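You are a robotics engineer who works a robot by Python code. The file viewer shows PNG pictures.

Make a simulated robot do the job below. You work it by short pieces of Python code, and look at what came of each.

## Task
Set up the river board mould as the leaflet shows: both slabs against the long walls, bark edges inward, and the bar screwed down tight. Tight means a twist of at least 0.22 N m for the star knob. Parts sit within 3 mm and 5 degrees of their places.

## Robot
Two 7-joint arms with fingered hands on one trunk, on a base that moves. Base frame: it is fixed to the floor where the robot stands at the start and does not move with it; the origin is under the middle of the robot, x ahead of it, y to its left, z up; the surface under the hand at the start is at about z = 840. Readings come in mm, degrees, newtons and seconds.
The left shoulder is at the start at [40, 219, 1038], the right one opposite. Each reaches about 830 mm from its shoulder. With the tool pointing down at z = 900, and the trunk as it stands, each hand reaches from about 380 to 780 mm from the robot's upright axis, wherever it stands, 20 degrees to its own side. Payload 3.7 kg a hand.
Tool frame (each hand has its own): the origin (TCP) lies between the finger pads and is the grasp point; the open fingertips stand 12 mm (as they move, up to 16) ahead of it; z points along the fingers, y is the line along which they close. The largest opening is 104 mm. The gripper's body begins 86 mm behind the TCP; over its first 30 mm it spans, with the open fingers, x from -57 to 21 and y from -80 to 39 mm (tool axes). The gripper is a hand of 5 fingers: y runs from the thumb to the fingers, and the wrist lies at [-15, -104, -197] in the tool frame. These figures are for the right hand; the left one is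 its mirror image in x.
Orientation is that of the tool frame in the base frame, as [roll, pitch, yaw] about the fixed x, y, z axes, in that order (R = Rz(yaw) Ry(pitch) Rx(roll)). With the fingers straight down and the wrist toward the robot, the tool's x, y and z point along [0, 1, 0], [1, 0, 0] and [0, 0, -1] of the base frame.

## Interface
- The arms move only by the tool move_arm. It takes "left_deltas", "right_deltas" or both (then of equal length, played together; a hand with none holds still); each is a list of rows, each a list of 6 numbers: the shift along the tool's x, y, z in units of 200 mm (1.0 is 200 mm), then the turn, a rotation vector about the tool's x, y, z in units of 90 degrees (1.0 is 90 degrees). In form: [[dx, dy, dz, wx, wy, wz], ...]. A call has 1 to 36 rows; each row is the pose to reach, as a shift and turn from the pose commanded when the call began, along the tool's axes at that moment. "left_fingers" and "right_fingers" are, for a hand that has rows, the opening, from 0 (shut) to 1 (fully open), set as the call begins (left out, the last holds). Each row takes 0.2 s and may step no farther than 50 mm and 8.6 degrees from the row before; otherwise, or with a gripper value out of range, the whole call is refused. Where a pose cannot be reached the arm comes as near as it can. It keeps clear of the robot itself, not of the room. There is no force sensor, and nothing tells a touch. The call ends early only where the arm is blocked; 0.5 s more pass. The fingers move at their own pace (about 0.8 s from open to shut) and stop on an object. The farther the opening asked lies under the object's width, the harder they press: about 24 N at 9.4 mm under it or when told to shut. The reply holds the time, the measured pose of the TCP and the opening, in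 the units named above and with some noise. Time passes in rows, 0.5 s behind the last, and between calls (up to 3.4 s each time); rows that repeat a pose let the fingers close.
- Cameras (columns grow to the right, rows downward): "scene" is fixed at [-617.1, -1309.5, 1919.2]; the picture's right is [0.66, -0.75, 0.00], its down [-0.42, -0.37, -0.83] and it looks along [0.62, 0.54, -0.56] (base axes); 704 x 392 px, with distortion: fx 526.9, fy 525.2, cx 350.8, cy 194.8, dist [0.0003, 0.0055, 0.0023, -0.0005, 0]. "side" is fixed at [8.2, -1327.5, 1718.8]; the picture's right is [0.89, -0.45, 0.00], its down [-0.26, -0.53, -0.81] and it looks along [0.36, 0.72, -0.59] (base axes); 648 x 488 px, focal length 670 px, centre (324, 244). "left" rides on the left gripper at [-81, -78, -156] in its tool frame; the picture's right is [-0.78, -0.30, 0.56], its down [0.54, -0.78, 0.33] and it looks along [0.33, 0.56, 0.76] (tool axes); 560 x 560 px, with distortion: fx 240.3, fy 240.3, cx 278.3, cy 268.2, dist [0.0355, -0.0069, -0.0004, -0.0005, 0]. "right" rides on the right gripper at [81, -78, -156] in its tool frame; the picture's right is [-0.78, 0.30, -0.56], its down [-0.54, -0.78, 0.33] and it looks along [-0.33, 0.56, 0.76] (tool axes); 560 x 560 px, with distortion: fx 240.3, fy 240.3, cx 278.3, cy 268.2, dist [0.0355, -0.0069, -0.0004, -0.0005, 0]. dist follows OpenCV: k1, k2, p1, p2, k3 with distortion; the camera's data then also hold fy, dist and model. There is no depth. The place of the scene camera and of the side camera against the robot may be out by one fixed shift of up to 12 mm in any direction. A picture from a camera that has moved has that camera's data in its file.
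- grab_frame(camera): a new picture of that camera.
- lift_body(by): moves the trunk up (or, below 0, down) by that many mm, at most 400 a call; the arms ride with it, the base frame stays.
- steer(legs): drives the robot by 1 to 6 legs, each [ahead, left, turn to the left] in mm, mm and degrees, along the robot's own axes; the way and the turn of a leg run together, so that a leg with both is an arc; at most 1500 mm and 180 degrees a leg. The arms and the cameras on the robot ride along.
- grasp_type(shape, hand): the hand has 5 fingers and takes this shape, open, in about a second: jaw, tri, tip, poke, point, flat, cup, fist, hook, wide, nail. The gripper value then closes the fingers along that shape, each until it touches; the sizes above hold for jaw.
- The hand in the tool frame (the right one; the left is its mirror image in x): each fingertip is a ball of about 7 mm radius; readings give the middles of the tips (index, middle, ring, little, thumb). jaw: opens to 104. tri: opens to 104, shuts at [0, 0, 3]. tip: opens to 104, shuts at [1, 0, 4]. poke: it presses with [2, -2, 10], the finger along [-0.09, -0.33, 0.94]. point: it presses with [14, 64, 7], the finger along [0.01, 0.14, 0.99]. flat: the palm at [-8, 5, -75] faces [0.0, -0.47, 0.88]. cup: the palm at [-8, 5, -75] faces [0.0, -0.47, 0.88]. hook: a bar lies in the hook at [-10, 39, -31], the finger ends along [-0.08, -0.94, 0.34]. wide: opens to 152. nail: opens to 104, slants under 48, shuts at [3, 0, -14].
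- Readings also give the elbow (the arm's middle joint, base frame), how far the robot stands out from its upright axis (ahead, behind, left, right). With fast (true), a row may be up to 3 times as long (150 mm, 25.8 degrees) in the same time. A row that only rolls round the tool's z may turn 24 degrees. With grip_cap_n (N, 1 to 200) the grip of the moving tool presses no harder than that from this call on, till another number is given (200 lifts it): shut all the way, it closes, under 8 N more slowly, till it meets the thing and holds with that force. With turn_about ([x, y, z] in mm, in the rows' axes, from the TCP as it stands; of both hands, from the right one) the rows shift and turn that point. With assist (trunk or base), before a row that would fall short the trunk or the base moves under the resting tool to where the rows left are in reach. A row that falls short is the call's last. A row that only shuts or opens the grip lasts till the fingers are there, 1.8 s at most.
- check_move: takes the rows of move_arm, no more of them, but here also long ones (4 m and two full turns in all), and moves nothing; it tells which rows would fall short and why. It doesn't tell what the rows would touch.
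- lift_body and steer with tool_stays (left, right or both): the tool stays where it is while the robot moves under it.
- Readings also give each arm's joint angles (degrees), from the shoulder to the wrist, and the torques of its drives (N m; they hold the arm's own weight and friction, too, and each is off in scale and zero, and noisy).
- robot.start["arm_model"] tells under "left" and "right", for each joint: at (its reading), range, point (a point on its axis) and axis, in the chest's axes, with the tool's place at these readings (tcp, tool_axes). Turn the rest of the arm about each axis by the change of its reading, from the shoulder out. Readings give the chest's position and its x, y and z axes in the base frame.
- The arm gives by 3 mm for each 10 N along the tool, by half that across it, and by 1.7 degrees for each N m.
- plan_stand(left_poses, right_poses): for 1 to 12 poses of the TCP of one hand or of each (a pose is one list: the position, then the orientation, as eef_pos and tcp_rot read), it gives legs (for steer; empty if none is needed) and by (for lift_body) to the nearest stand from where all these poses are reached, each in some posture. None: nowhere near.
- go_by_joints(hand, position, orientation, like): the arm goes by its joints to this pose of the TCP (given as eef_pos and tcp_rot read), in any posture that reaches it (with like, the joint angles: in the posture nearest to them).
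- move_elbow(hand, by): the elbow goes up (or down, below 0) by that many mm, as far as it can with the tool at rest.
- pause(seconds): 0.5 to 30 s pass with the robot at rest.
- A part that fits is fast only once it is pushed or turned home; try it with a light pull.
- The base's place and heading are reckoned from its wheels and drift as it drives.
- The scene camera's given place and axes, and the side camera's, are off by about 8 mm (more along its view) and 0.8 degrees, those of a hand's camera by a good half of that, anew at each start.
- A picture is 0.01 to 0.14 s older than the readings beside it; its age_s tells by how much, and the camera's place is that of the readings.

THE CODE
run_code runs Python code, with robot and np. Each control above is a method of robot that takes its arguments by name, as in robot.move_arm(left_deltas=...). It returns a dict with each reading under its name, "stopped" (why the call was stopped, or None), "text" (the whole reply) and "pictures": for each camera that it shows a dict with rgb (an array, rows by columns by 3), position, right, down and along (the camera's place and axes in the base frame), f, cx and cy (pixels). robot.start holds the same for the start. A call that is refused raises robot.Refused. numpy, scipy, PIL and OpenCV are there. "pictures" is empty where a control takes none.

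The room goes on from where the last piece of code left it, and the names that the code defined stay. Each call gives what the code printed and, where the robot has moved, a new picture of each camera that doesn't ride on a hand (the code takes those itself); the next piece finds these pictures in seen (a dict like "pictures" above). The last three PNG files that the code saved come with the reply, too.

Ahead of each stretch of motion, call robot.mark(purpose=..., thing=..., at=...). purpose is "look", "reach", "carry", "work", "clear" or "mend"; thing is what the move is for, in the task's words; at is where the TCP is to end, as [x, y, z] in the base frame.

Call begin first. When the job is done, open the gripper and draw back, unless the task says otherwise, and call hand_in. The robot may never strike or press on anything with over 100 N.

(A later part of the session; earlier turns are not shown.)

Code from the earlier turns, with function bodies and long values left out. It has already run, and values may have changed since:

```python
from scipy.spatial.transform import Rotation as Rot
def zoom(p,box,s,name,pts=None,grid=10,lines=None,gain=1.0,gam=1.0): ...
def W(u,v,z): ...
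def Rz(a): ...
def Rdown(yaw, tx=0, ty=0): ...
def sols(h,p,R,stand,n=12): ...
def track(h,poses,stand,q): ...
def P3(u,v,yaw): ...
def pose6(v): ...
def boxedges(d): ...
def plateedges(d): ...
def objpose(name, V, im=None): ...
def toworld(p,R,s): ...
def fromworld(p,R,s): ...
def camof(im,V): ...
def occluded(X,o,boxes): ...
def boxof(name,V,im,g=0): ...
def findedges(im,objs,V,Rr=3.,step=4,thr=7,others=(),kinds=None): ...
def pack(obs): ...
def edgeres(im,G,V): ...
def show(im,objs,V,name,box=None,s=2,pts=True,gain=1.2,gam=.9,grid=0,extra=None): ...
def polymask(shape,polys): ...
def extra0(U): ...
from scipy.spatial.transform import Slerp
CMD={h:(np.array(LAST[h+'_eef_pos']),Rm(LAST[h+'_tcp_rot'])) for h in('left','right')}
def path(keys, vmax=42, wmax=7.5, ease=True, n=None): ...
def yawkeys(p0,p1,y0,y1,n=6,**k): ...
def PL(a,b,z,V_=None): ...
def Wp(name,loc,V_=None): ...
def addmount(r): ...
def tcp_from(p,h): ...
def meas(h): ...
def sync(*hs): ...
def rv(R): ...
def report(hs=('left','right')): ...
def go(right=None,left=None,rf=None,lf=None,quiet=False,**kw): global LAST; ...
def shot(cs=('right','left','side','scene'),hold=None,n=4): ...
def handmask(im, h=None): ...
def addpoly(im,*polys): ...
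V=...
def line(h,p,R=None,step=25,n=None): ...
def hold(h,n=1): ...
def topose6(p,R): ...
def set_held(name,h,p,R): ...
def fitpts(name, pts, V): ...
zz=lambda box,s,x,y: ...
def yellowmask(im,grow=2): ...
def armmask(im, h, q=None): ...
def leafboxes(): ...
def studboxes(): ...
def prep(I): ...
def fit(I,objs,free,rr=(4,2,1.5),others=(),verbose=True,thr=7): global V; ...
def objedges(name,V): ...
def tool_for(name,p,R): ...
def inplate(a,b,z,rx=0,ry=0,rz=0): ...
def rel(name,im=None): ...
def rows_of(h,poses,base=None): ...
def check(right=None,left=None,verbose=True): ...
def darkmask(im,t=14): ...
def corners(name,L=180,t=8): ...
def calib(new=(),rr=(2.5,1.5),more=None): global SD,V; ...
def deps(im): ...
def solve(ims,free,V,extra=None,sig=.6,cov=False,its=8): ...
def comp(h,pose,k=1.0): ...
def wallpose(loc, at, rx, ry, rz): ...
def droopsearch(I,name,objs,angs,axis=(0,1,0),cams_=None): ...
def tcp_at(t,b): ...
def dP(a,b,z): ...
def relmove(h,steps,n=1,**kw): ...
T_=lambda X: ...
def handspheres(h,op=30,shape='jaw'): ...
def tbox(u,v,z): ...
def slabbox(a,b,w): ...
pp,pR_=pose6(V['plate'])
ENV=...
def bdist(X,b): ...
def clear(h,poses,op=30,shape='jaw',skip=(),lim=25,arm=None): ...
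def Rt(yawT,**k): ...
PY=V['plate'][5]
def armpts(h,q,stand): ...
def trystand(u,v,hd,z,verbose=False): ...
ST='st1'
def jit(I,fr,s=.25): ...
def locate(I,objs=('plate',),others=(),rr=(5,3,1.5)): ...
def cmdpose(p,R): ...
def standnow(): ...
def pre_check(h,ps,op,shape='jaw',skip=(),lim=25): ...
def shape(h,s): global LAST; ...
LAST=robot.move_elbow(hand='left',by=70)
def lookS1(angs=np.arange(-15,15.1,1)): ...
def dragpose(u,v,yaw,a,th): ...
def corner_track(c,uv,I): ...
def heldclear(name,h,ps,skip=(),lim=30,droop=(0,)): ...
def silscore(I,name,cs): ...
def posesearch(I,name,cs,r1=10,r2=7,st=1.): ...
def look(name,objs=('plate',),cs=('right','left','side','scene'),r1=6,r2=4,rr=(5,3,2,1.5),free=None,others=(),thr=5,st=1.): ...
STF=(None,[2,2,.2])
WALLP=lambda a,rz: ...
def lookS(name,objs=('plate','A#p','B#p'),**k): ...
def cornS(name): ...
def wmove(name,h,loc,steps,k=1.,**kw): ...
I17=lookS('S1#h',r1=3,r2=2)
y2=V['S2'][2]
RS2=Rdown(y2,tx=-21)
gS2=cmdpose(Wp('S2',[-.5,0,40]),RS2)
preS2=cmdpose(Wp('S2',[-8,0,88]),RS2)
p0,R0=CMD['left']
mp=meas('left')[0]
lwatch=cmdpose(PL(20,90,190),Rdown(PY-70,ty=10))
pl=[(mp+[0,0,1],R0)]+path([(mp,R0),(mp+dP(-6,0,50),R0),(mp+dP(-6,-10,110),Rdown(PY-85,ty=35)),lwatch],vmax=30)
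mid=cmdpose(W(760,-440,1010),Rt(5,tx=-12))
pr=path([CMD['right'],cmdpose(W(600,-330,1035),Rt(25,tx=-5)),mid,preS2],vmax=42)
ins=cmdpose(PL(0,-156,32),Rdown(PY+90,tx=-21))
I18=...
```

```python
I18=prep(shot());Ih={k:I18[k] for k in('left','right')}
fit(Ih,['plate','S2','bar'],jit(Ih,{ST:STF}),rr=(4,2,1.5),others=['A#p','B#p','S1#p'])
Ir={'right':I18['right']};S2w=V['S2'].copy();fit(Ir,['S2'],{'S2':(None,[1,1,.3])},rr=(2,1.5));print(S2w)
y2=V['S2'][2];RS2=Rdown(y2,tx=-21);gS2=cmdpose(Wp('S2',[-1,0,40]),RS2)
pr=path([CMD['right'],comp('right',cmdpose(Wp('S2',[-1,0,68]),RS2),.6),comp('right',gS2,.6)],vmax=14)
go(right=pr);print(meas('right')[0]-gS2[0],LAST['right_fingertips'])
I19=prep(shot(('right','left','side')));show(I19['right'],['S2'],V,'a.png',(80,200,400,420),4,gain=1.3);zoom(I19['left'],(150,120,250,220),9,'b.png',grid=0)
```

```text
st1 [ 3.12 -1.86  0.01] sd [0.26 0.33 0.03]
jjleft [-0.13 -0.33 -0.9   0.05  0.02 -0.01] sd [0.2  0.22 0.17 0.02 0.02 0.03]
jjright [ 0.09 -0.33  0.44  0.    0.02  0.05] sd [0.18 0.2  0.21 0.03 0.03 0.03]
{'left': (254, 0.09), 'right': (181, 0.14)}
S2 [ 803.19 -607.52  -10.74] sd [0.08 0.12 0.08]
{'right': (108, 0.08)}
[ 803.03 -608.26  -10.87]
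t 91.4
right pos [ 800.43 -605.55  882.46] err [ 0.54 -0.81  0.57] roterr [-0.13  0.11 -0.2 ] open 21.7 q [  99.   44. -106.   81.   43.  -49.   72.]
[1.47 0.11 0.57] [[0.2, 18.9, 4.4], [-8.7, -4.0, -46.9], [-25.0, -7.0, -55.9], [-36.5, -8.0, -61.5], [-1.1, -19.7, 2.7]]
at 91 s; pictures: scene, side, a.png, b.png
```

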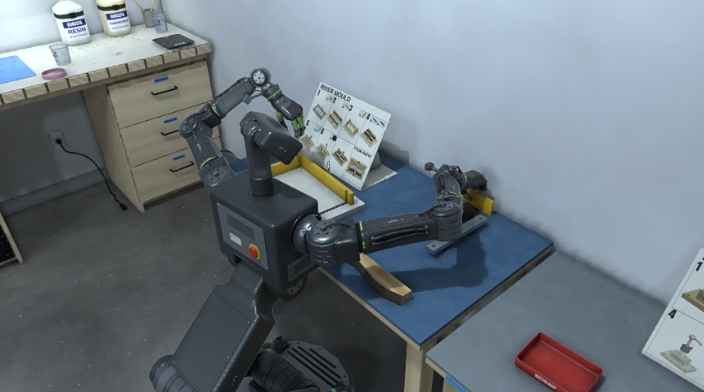

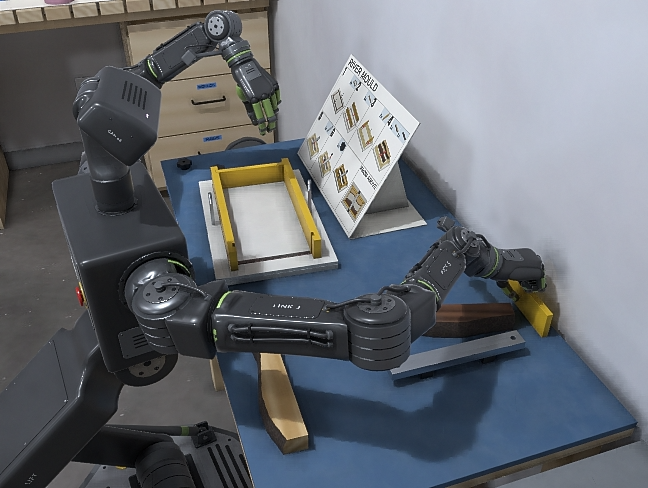

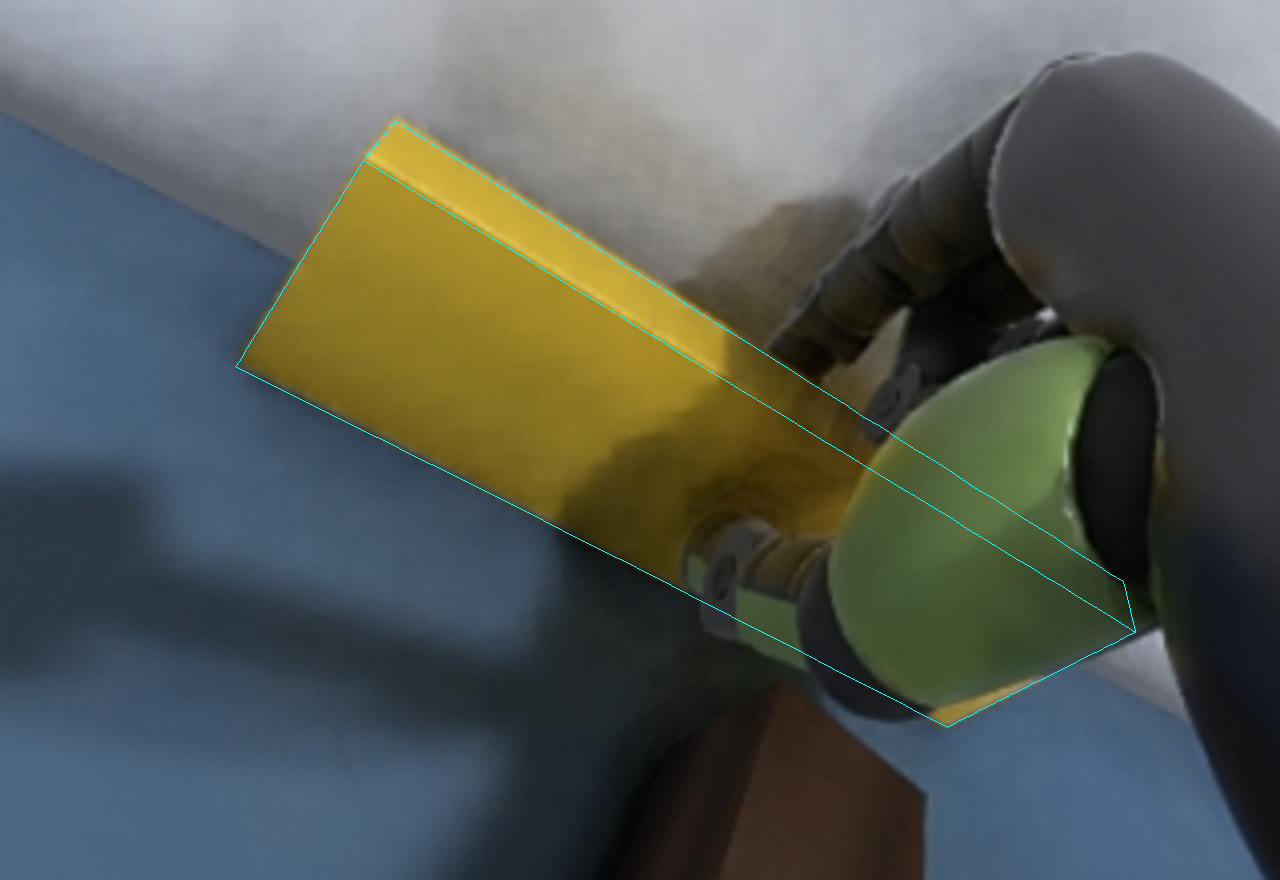

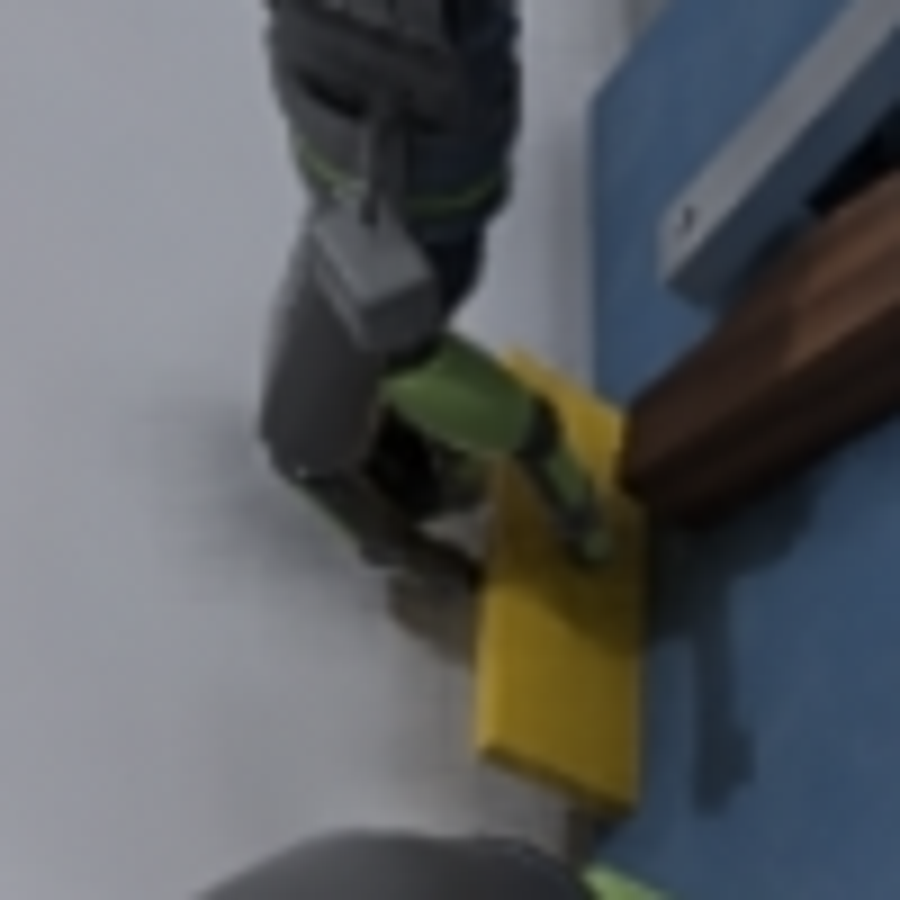

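```python
p0,R0=CMD['right']
go(right=[(p0+W(-1.2,0,0),R0)]*2,rf=0,grip_cap_n=12);print(LAST['right_fingertips'])
set_held('S2#h','right',*objpose('S2',V));HOLD={'S2#h':'right'};print(V['S2#h']);ENV.pop('S2')
I19=look('S2#h',objs=(),cs=('right','left','side'),r1=3,r2=4)
p0,R0=CMD['right']
robot.mark(purpose='carry',thing='second short wall',at=list(ins[0]))
pr=path([CMD['right'],(p0+W(-4,0,40),R0),(p0+W(-50,15,105),Rz(8)@R0)],vmax=30)
go(right=pr);print(LAST['right_fingertips'])
I19=look('S2#h',objs=(),cs=('right','left','side'),r1=10,r2=8,rr=(8,5,3,1.5))
show(I19['right'],['S2#h'],V,'a.png',(80,200,400,420),4,gain=1.3);show(I19['left'],['S2#h'],V,'b.png',(130,100,250,220),8)
```

```text
t 92.4
right pos [ 800.24 -604.86  882.18] err [ 1.54 -0.29  0.29] roterr [-0.23  0.08 -0.06] open 6.5 q [  99.   44. -106.   81.   43.  -49.   72.]
[[0.6, 9.2, 3.3], [-9.3, -3.8, -49.0], [-25.2, -7.3, -57.3], [-36.1, -8.5, -63.6], [0.1, -14.2, 2.4]]
[  -0.93  -14.75   37.49 -179.76  -21.32   89.7 ]
search (np.float64(-3.0), np.float64(-1.0))
S2#h [  0.59 -10.21  39.08 180.9  -11.45  88.43] sd [0.34 0.24 0.64 0.31 0.23 0.22]
jjleft [-0.05  0.01 -0.01 -0.   -0.01 -0.  ] sd [0.24 0.25 0.25 0.03 0.03 0.03]
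jjright [-0.14  0.37 -0.06 -0.02 -0.01  0.  ] sd [0.24 0.21 0.24 0.03 0.03 0.03]
{'right': (94, 0.08), 'left': (11, 0.13), 'side': (29, 0.29)}
t 94.4
right pos [ 750.57 -582.77  986.54] err [-0.82 -0.26 -0.35] roterr [-0.17  0.25 -0.1 ] open 4.4 q [ 111.   50. -103.   92.   57.  -54.   59.]
[[0.6, 8.3, 4.4], [-8.8, -2.2, -59.4], [-25.1, -3.8, -65.8], [-36.7, -6.9, -69.6], [-0.2, -12.6, 3.3]]
search (np.float64(-4.0), np.float64(-2.0))
S2#h [  0.68  -9.17  39.93 180.87 -10.35  87.48] sd [0.35 0.22 0.55 0.3  0.2  0.19]
jjleft [-0.01  0.   -0.   -0.   -0.   -0.  ] sd [0.24 0.24 0.25 0.03 0.03 0.03]
jjright [-0.1   0.24 -0.02 -0.01 -0.01  0.  ] sd [0.23 0.2  0.24 0.03 0.03 0.03]
{'right': (94, 0.07), 'left': (17, 0.09), 'side': (34, 0.19)}
at 94 s; pictures: scene, side, a.png, b.png
```

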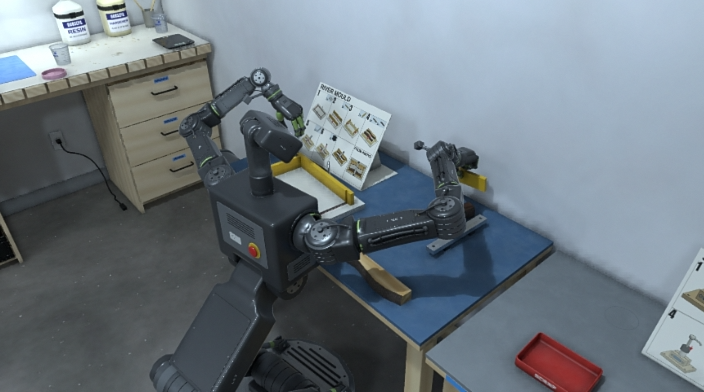

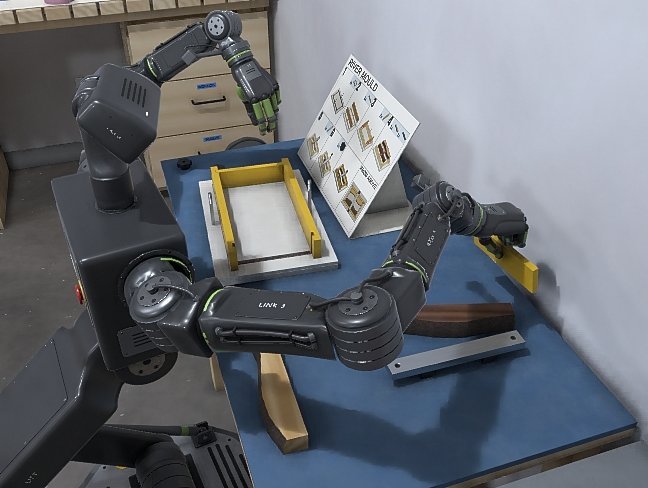

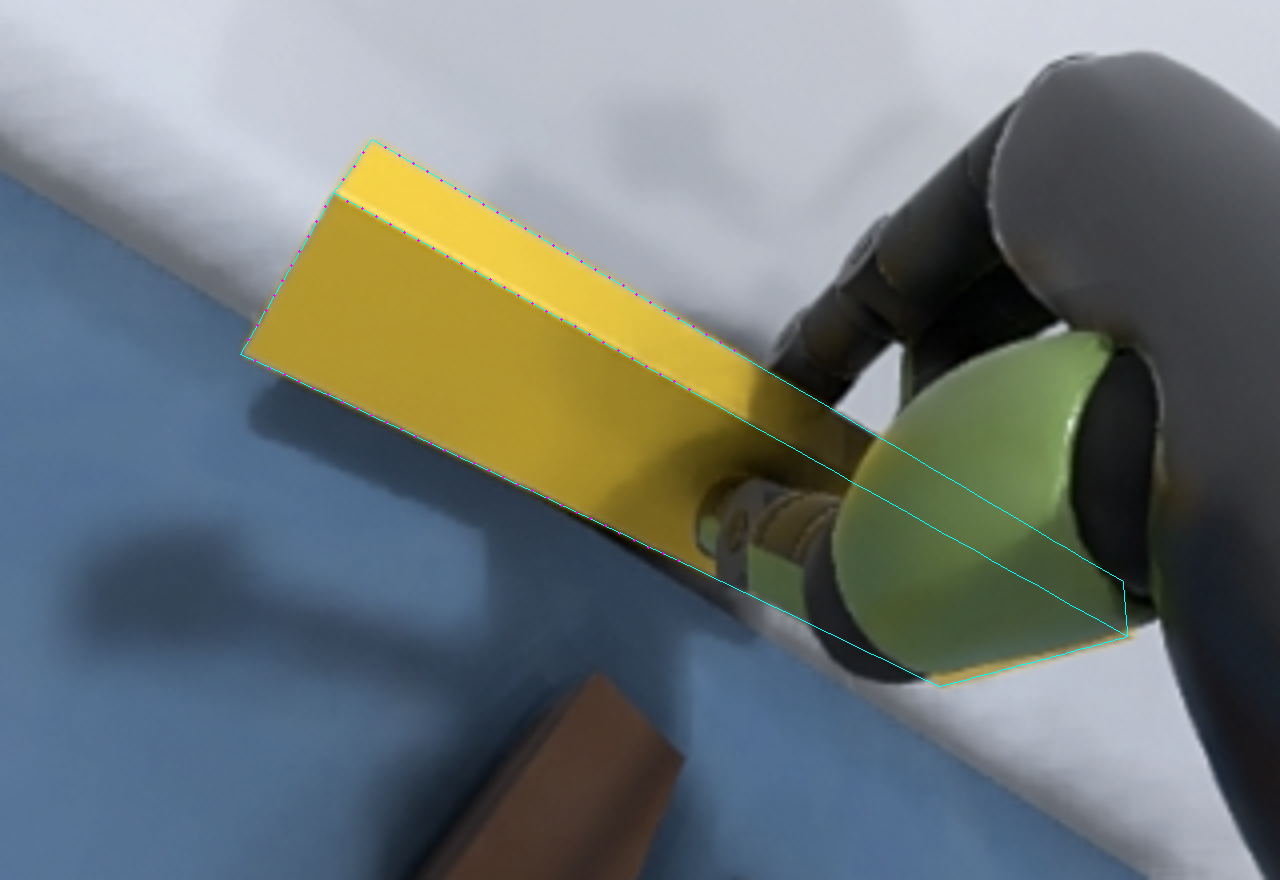

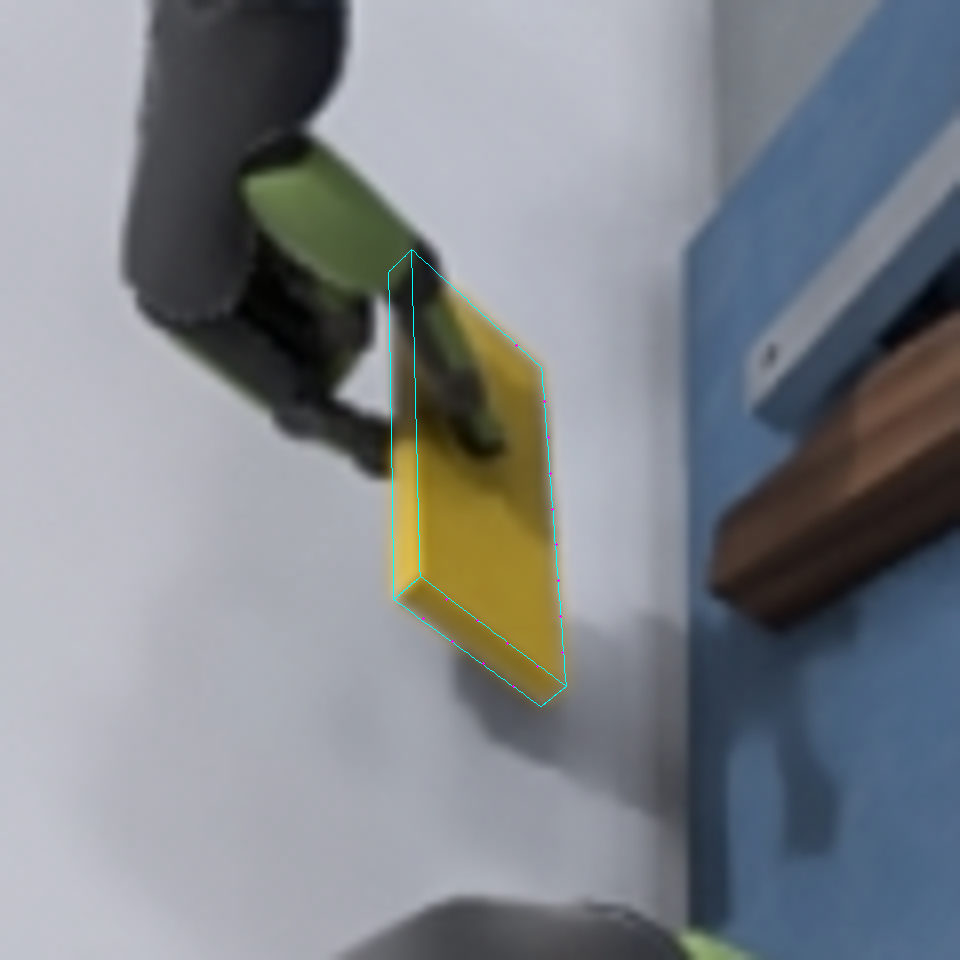

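```python
hov=tool_for('S2#h',*wallpose([0,85,0],[-82.8,-156.6,58],-8,1.5,90))
low=tool_for('S2#h',*wallpose([0,0,0],[0,-156,-8],0,0,90))
pr=path([CMD['right'],(hov[0]+[110,-90,50],Slerp([0,1],Rot.from_matrix([CMD['right'][1],hov[1]]))(.62).as_matrix()),(hov[0]+[8,-8,25],hov[1]),hov],vmax=40)
pre_check('right',pr+[low],12,'tip');heldclear('S2#h','right',pr)
if check(pr+[low]):
    go(right=pr);I20=lookS('S2#h',r1=8,r2=6,others=['S1#p'],rr=(6,4,2,1.5));cornS('S2#h')
    show(I20['right'],['S2#h','A#p','B#p'],V,'a.png',(40,150,400,450),3);show(I20['left'],['S2#h','A#p','B#p'],V,'b.png',(250,30,450,230),5)
```

```text
right 16 rows; ik 0.0 [106.  32. -99. 131.  73. -39.  37.] {'plate': (20.0, 'thumb', 15)}
S2#h {'A': (11.7, 14, 0)}
every row is in reach
t 97.7
right pos [ 415.98 -257.99  974.  ] err [-1.34 -0.34  0.27] roterr [-0.01  0.2  -0.09] open 6.7 q [118.  31. -91. 130.  86. -47.  34.]
search (np.float64(0.0), np.float64(-2.0))
S2#h [   1.92   -8.12   38.48 -178.27   -9.27   87.28] sd [0.22 0.24 0.15 0.11 0.13 0.12]
st1 [ 1.91 -1.21 -0.08] sd [0.22 0.27 0.03]
A#p [-87.98   0.08  -7.91   0.    -0.35 180.01] sd [0.24 0.19 0.37 0.03 0.27 0.02]
B#p [88.43  0.01 -7.86 -0.   -0.21  0.  ] sd [0.31 0.17 0.32 0.03 0.42 0.03]
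jjleft [-0.63  0.09 -0.54 -0.   -0.03 -0.02] sd [0.18 0.2  0.17 0.02 0.03 0.02]
jjright [-0.01  0.03 -0.36 -0.02  0.   -0.  ] sd [0.19 0.2  0.19 0.02 0.03 0.03]
{'right': (334, 0.09), 'left': (479, 0.11), 'side': (39, 0.11), 'scene': (19, 0.22)}
in plate [  -3.01 -156.55   71.49] [-6.98  0.52 90.17]
 end 85 [ -87.36 -162.89   61.22] [ -87.4  -150.89   61.11]
 end -85 [  81.38 -162.2    81.87] [  81.34 -150.2    81.76]
at 98 s; pictures: scene, side, a.png, b.png
```

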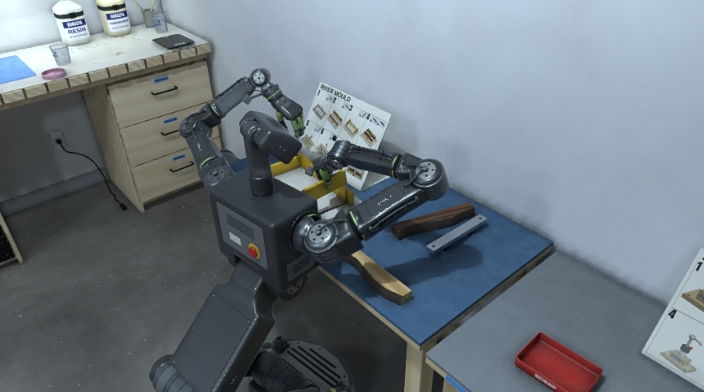

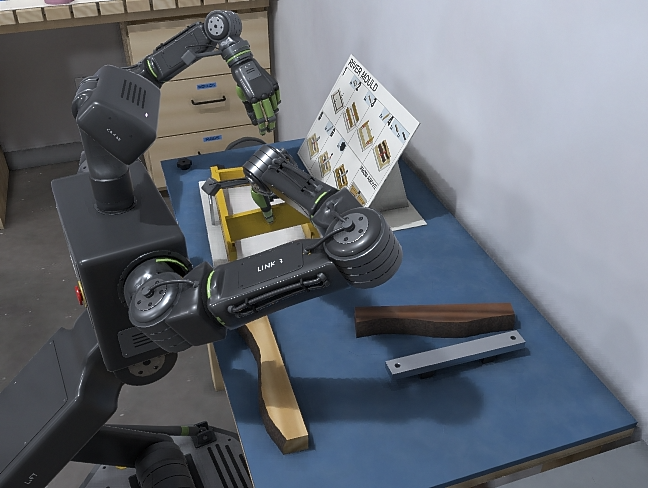

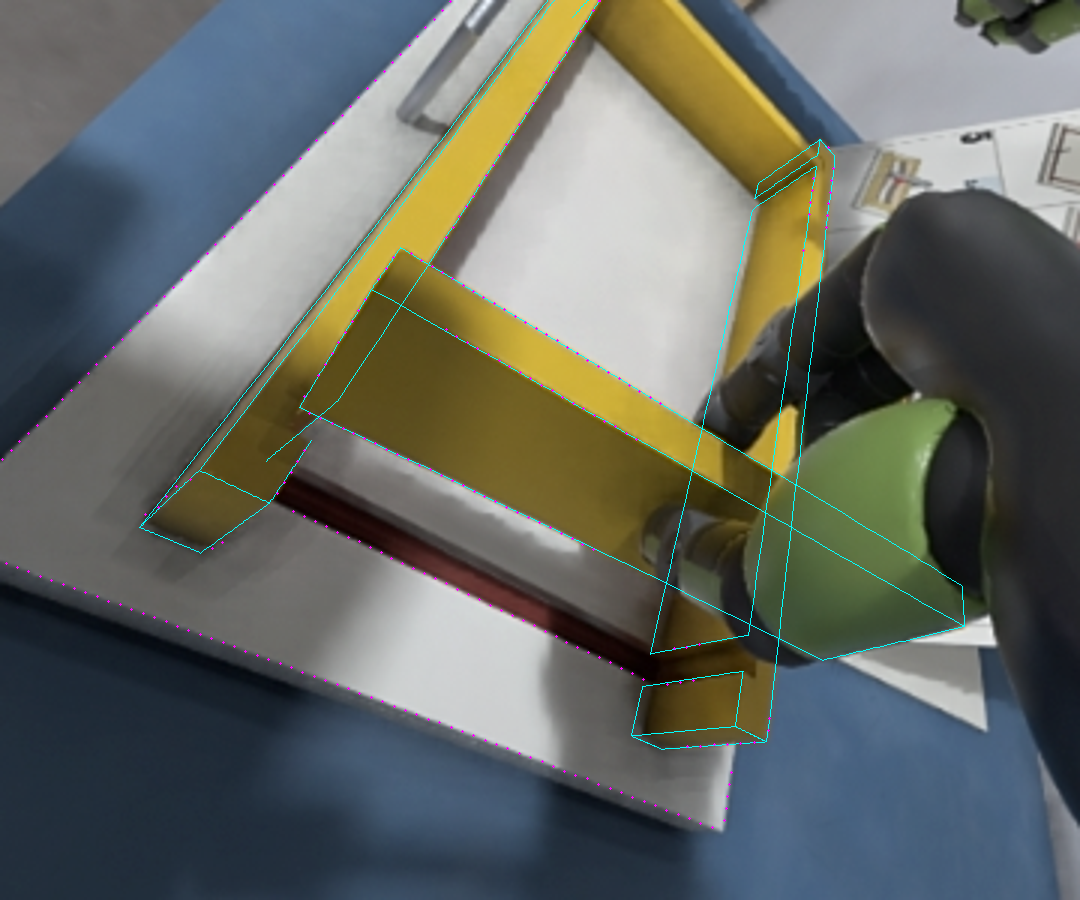

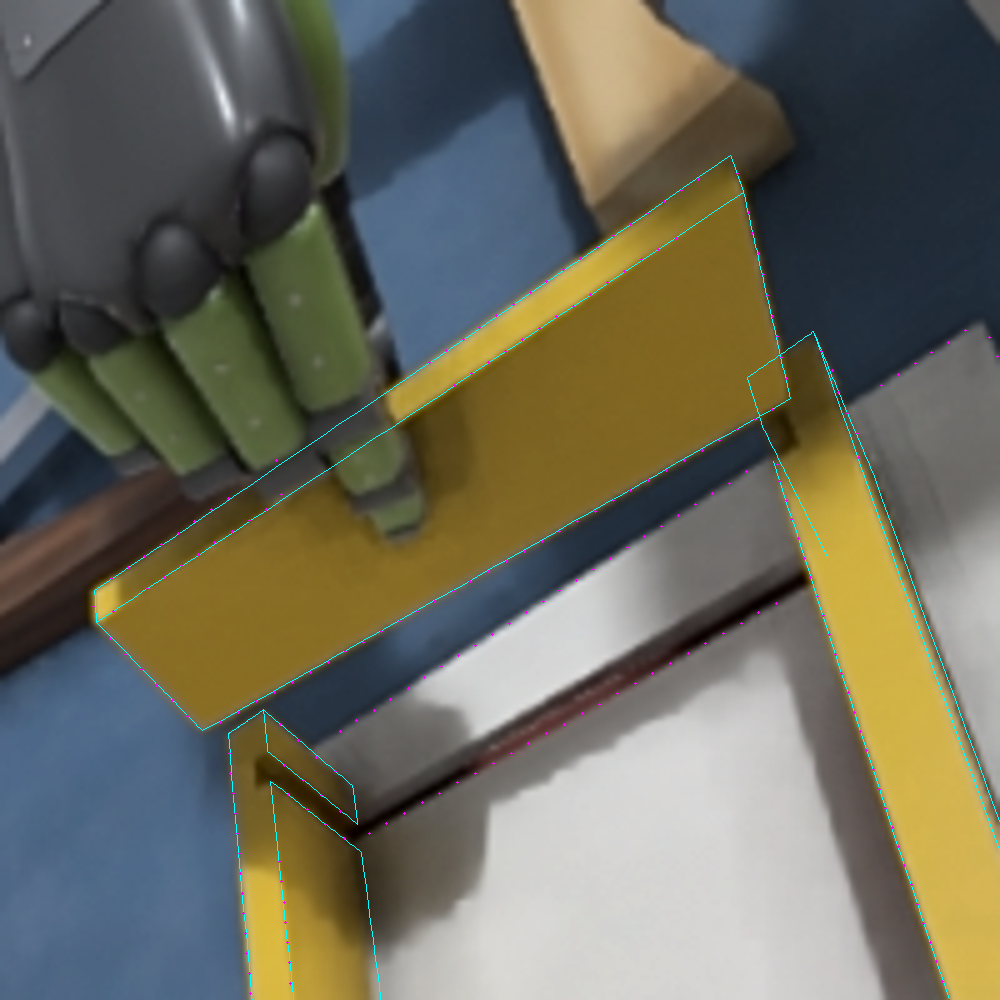

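```python
wmove('S2#h','right',[0,85,0],[([-82.6,-156.6,52],(-7.5,1.3,90),2),([-82.6,-156.6,46.8],(-7.5,1.3,90),1),([-82.6,-155.4,45.5],(-7.5,1.3,90),2),([-82.8,-156,40],(-7.5,.6,90),2)],k=.8)
I20=lookS('S2#h',r1=4,r2=2,others=['S1#p']);cornS('S2#h')
show(I20['right'],['S2#h'],V,'a.png',(70,210,230,350),6,gain=1.6,pts=False);zoom(I20['left'],(260,60,440,230),6,'b.png',grid=0,gain=1.3)
```

```text
t 99.4
right pos [ 420.88 -258.75  953.17] err [-0.36 -0.81 -0.18] roterr [-0.33 -0.05  0.02] open 6.7 q [116.  30. -93. 131.  81. -46.  35.]
search (np.float64(-3.0), np.float64(-2.0))
S2#h [  1.66  -7.24  37.46 182.05  -9.15  86.96] sd [0.23 0.25 0.18 0.12 0.14 0.13]
st1 [ 2.48 -0.63 -0.05] sd [0.22 0.27 0.03]
A#p [-88.16   0.24  -8.1    0.    -0.47 180.  ] sd [0.22 0.18 0.34 0.03 0.25 0.02]
B#p [88.44  0.07 -8.07 -0.   -0.35  0.01] sd [0.31 0.17 0.32 0.03 0.42 0.03]
jjleft [-0.27 -0.48 -0.25  0.05 -0.03 -0.03] sd [0.19 0.2  0.18 0.02 0.03 0.02]
jjright [ 0.89 -0.6  -0.38  0.04  0.05  0.01] sd [0.19 0.19 0.19 0.02 0.03 0.03]
{'right': (332, 0.11), 'left': (441, 0.1), 'side': (37, 0.16), 'scene': (11, 0.25)}
in plate [   3.14 -154.71   51.9 ] [-7.53  0.79 90.49]
 end 85 [ -81.08 -161.57   40.84] [ -81.18 -149.58   40.67]
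 end -85 [  87.45 -159.84   63.13] [  87.35 -147.84   62.96]
at 99 s; pictures: scene, side, a.png, b.png
```

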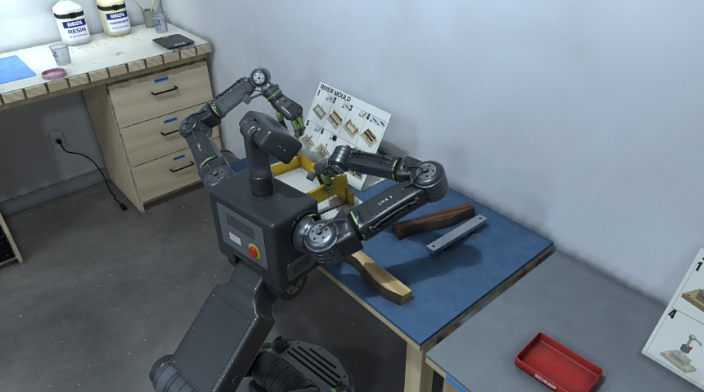

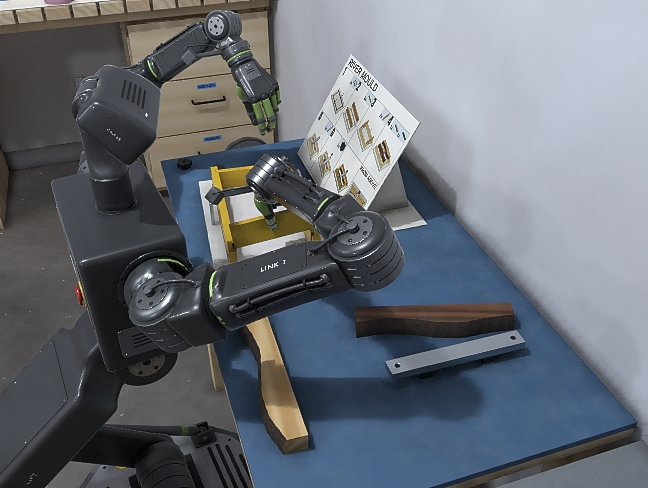

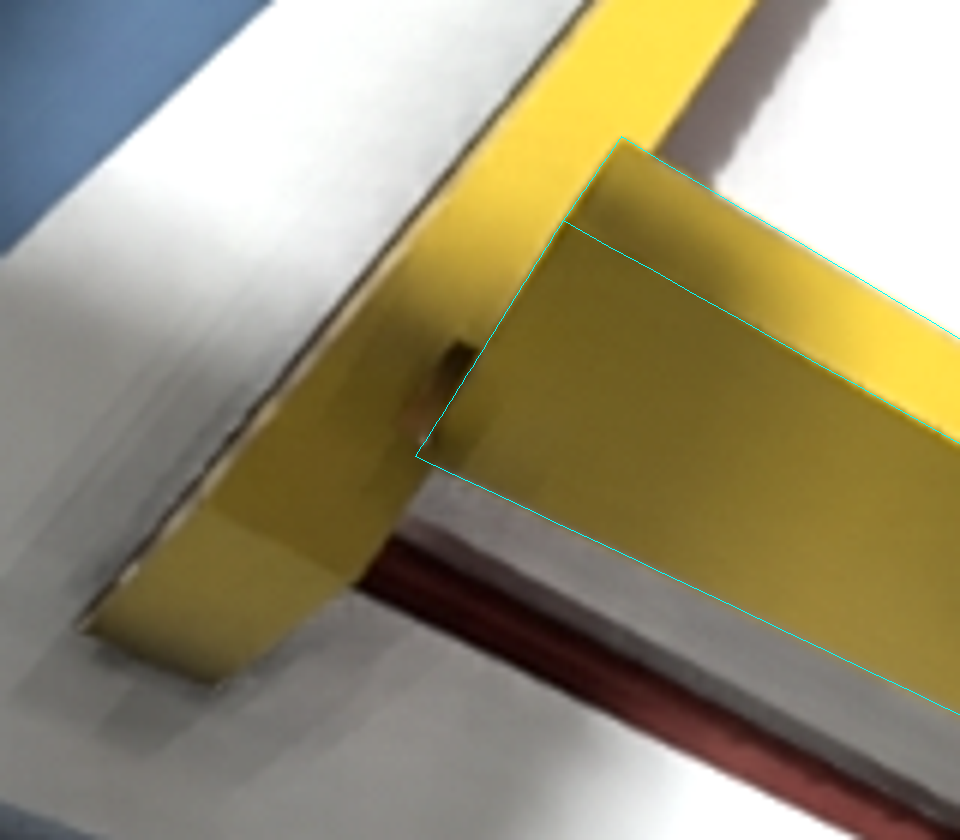

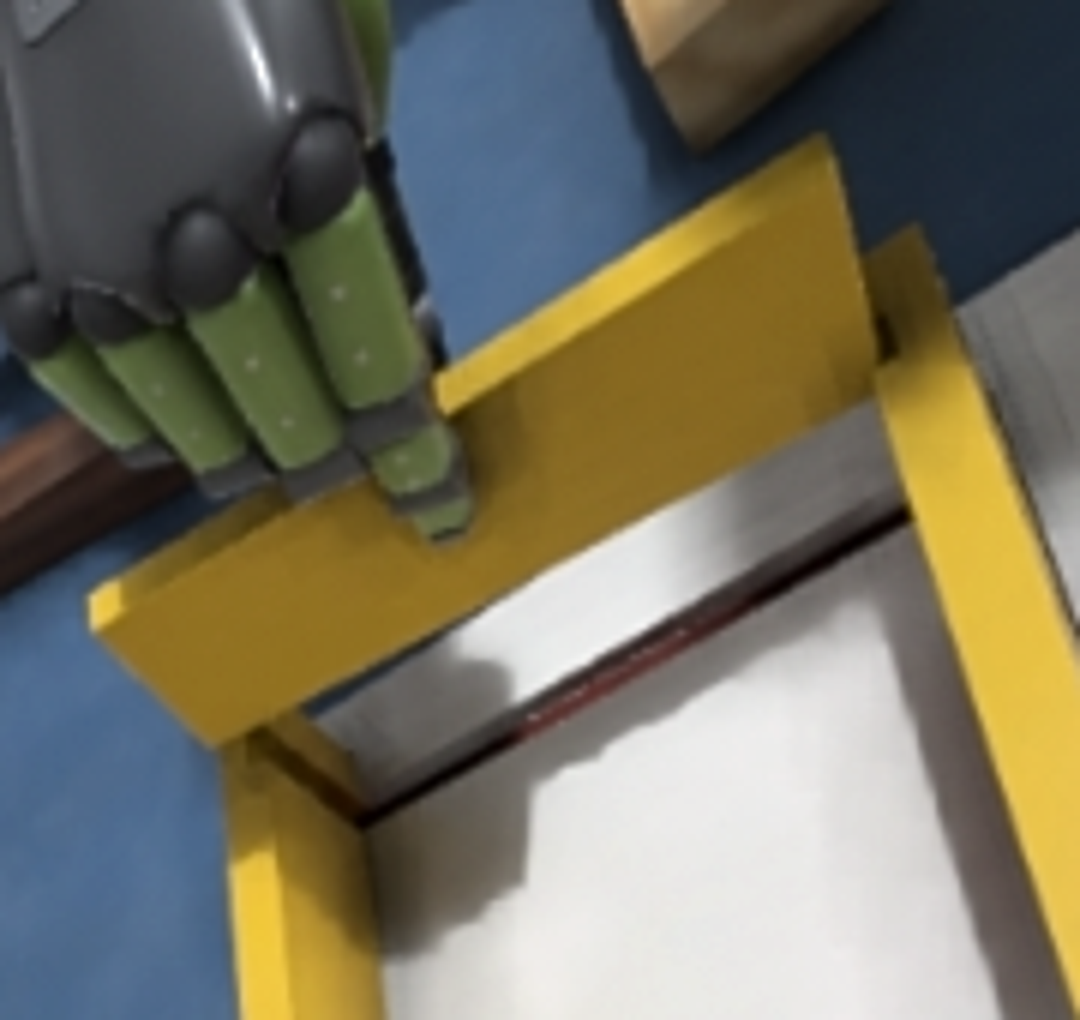

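```python
import inspect
robot.mark(purpose='carry',thing='second short wall',at=[float(x) for x in PL(0,-156,90)])
r=wmove('S2#h','right',[0,85,0],[([-84.9,-156.1,39.5],(-3.2,.5,90.15),3),([-85.2,-156.0,39],(-2.2,.5,89.9),2),([-85.1,-156.1,37],(-.5,0,90),2)])
I=lookS('S2#h',others=['S1#p']);cornS('S2#h')
```

```text
t 101.0
right pos [ 423.07 -259.55  940.41] err [0.84 0.55 0.96] roterr [ 0.09 -0.05 -0.09] open 5.2 q [112.  32. -94. 130.  84. -43.  33.]
search (np.float64(-6.0), np.float64(2.0))
S2#h [ -2.33  -8.09  38.49 175.63  -9.88  86.87] sd [0.25 0.25 0.19 0.14 0.16 0.13]
st1 [ 1.63 -0.63 -0.1 ] sd [0.22 0.27 0.03]
A#p [-87.82   0.16  -8.04  -0.    -0.1  180.02] sd [0.19 0.18 0.31 0.03 0.21 0.02]
B#p [88.42  0.01 -7.61 -0.    1.81 -0.  ] sd [0.32 0.17 0.32 0.03 0.43 0.03]
jjleft [-0.62  0.09 -0.29 -0.02 -0.05 -0.04] sd [0.19 0.2  0.18 0.02 0.03 0.03]
jjright [-0.08 -0.16 -0.4  -0.01  0.    0.02] sd [0.19 0.19 0.18 0.02 0.03 0.03]
{'right': (386, 0.1), 'left': (431, 0.1), 'side': (48, 0.11), 'scene': (19, 0.18)}
in plate [   3.72 -155.71   37.85] [-6.84  0.32 89.89]
 end 85 [ -80.69 -161.6    27.75] [ -80.67 -149.6    27.69]
 end -85 [  88.1  -161.82   48.01] [  88.12 -149.82   47.94]
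at 101 s; pictures: scene, side
```

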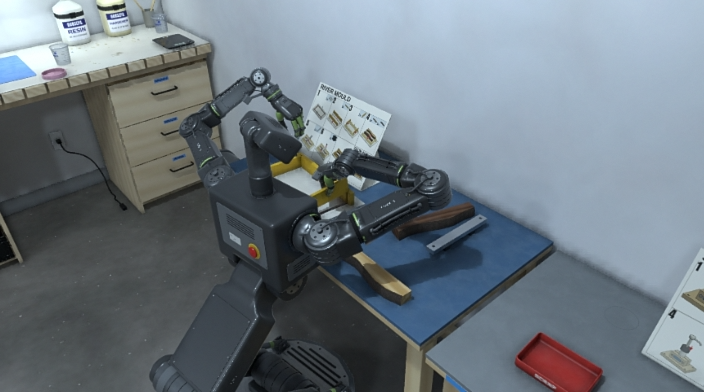

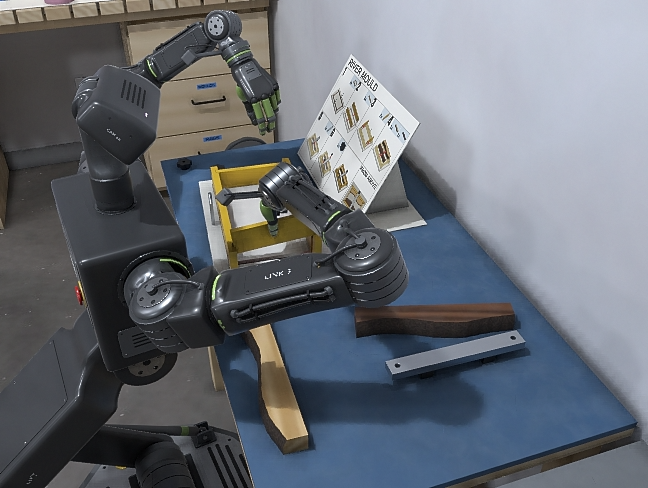

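```python
show(I['left'],['S2#h','A#p','B#p','plate'],V,'a.png',(130,130,430,430),3)
show(I['right'],['S2#h','A#p','B#p','plate'],V,'b.png',(60,100,500,540),2)
```

```text
at 101 s; pictures: a.png, b.png
```

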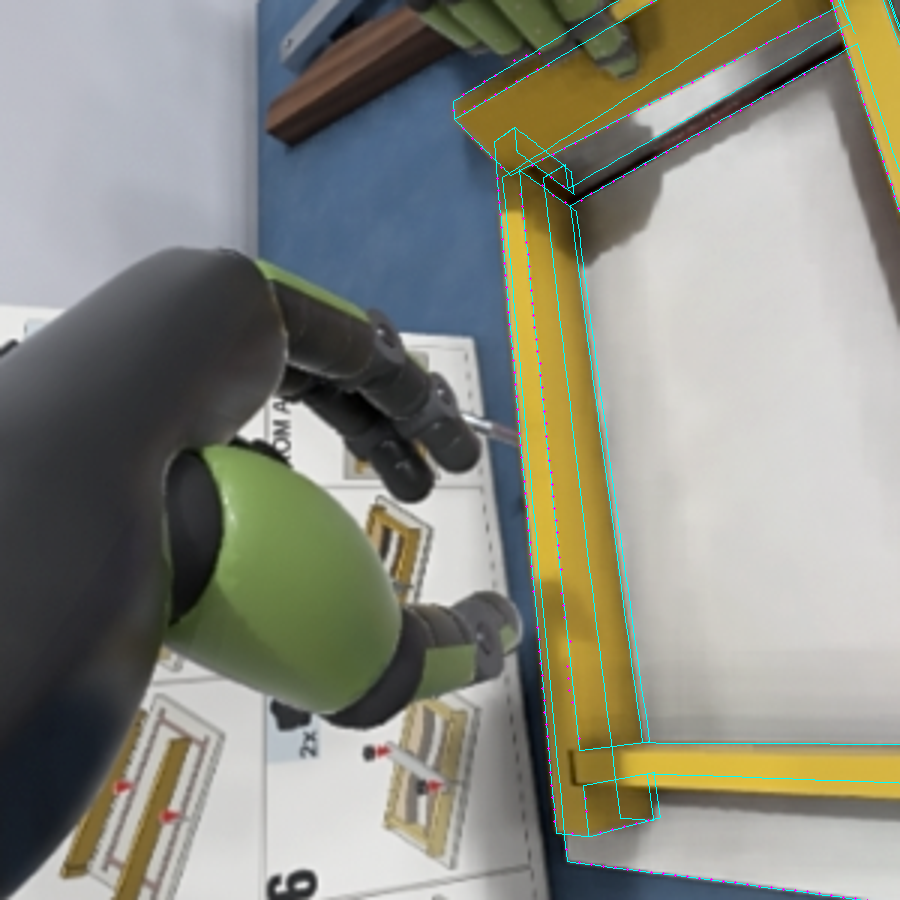

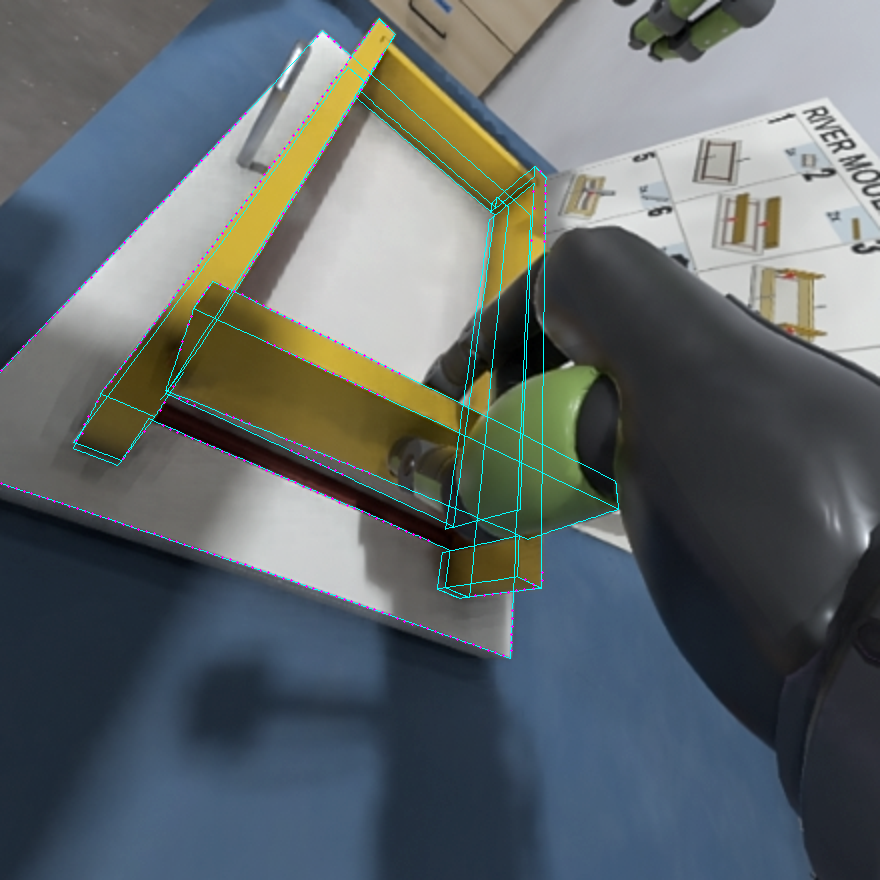

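```python
robot.mark(purpose='carry',thing='second short wall',at=[float(x) for x in PL(0,-156,85)])
r=wmove('S2#h','right',[0,85,0],[([-84.0,-156.1,37],(-4.6,.3,90),2),([-86.6,-156.1,41],(-2.9,.3,90),2)],k=.6)
I=lookS('S2#h',others=['S1#p']);cornS('S2#h')
show(I['left'],['S2#h','A#p','B#p','plate'],V,'a.png',(250,100,440,220),5)
show(I['right'],['S2#h','A#p','B#p','plate'],V,'b.png',(80,210,260,350),5)
```

```text
t 102.1
right pos [ 420.1  -259.25  948.24] err [0.27 0.4  0.79] roterr [ 0.03  0.09 -0.06] open 5.1 q [111.  33. -92. 128.  91. -43.  29.]
search (np.float64(-1.0), np.float64(-2.0))
S2#h [ -1.53  -8.1   39.06 176.98  -9.82  87.32] sd [0.23 0.24 0.17 0.12 0.14 0.12]
st1 [ 1.76 -0.84 -0.08] sd [0.22 0.28 0.03]
A#p [-87.83   0.34  -7.85   0.     2.34 180.  ] sd [0.21 0.16 0.29 0.03 0.23 0.02]
B#p [88.33 -0.03 -7.78 -0.   -0.41  0.  ] sd [0.32 0.18 0.33 0.03 0.42 0.03]
jjleft [-0.64  0.05 -0.42 -0.01 -0.04 -0.03] sd [0.19 0.2  0.17 0.02 0.03 0.02]
jjright [-0.13 -0.04 -0.27 -0.01 -0.    0.01] sd [0.19 0.19 0.18 0.03 0.03 0.03]
{'right': (344, 0.09), 'left': (529, 0.1), 'side': (67, 0.11), 'scene': (18, 0.16)}
in plate [  -2.61 -156.     44.98] [-1.36  0.34 89.61]
 end 85 [ -87.63 -161.44   43.  ] [ -87.55 -149.44   42.93]
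 end -85 [  82.32 -162.57   47.03] [  82.4  -150.57   46.96]
at 102 s; pictures: scene, side, a.png, b.png
```

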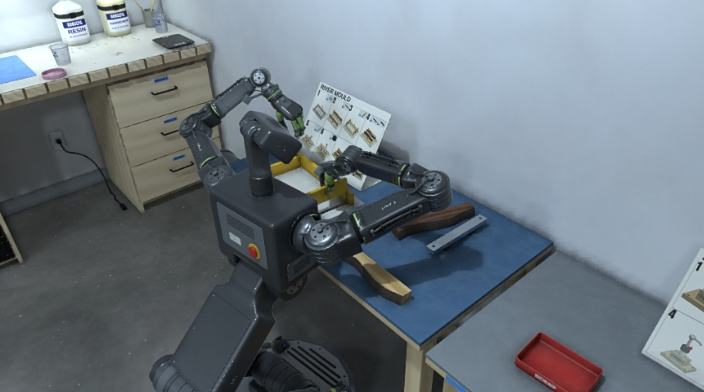

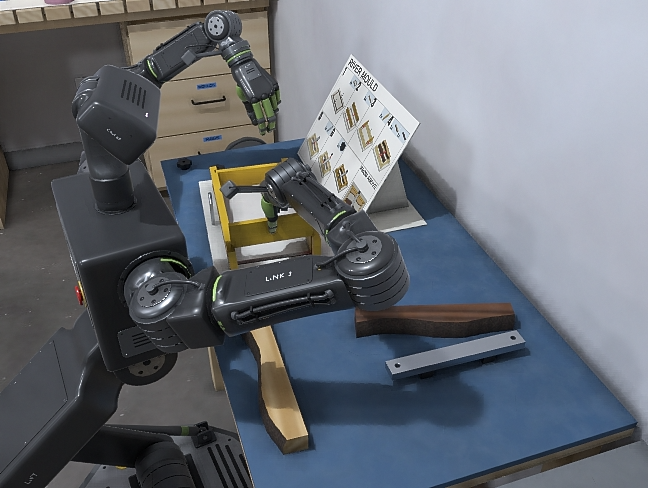

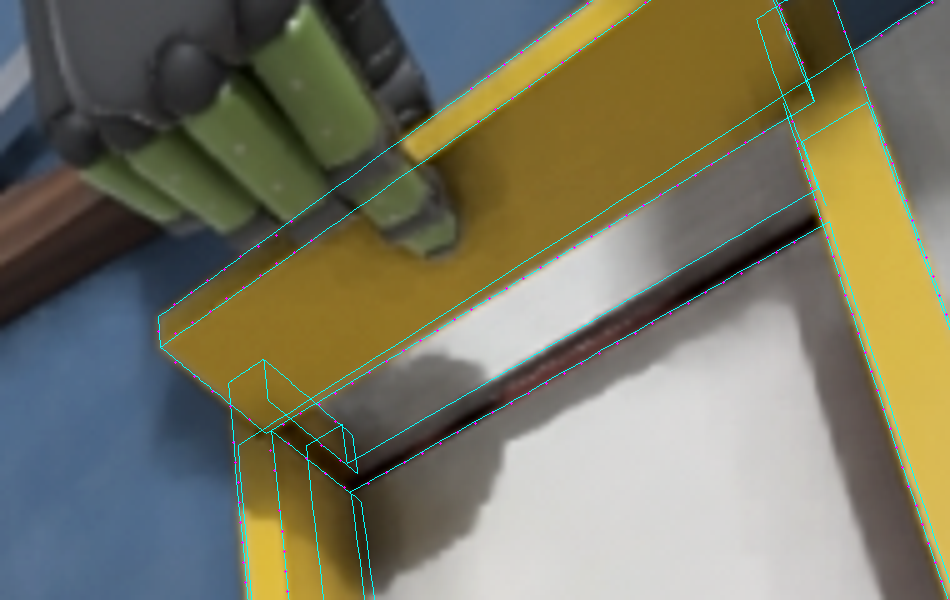

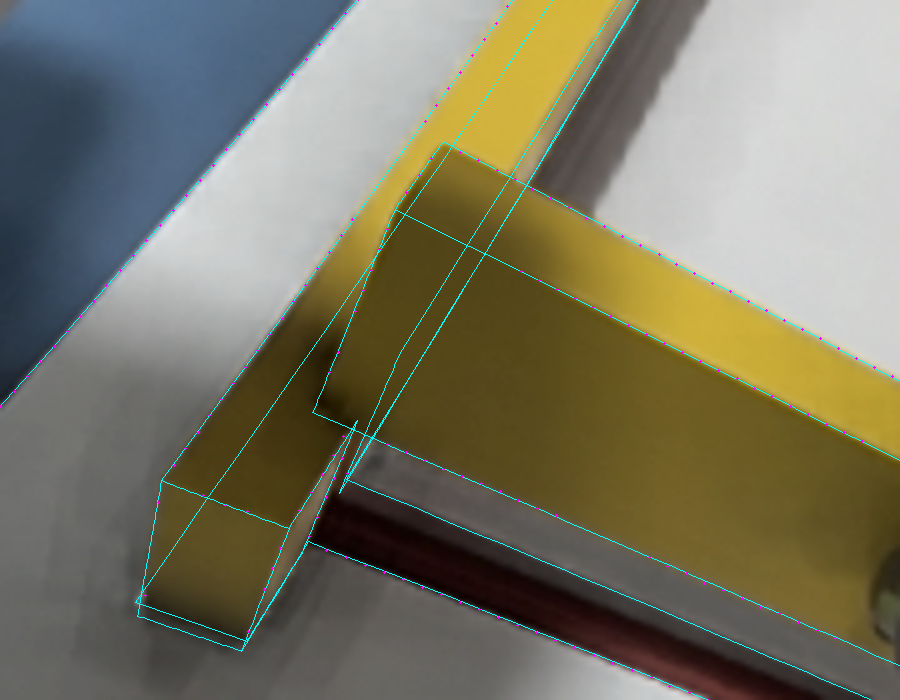

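```python
robot.mark(purpose='carry',thing='second short wall',at=[float(x) for x in PL(0,-156,70)])
r=wmove('S2#h','right',[0,0,0],[([-1.3,-156.0,43.5],(-.6,.2,90.1),2),([-.6,-156.1,39],(0,0,90),2),([-.2,-156.1,33],(0,0,90),2)],k=.6)
I=lookS('S2#h',others=['S1#p']);cornS('S2#h')
```

```text
t 103.7
right pos [ 423.97 -259.35  936.42] err [0.85 1.21 0.64] roterr [-0.36 -0.02  0.04] open 5.1 q [110.  33. -94. 127.  92. -42.  27.]
search (np.float64(0.0), np.float64(-1.0))
S2#h [ -0.6   -8.81  39.33 178.27 -10.65  87.69] sd [0.25 0.24 0.18 0.13 0.14 0.13]
st1 [ 1.79 -0.98 -0.06] sd [0.22 0.28 0.03]
A#p [-87.85   0.21  -7.95  -0.    -0.07 179.99] sd [0.18 0.18 0.28 0.03 0.19 0.02]
B#p [88.33 -0.06 -7.66 -0.01 -0.44  0.01] sd [0.33 0.18 0.33 0.03 0.42 0.03]
jjleft [-0.6   0.1  -0.33 -0.01 -0.04 -0.02] sd [0.19 0.2  0.18 0.02 0.03 0.03]
jjright [-0.32  0.09 -0.1  -0.01 -0.02  0.01] sd [0.19 0.19 0.18 0.03 0.03 0.03]
{'right': (363, 0.09), 'left': (421, 0.1), 'side': (57, 0.13), 'scene': (20, 0.12)}
in plate [  -0.5  -155.89   32.85] [ 1.16  1.2  89.79]
 end 85 [ -85.51 -161.55   34.7 ] [ -85.46 -149.55   34.45]
 end -85 [  84.46 -162.23   31.25] [  84.5  -150.24   31.  ]
at 104 s; pictures: scene, side
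```

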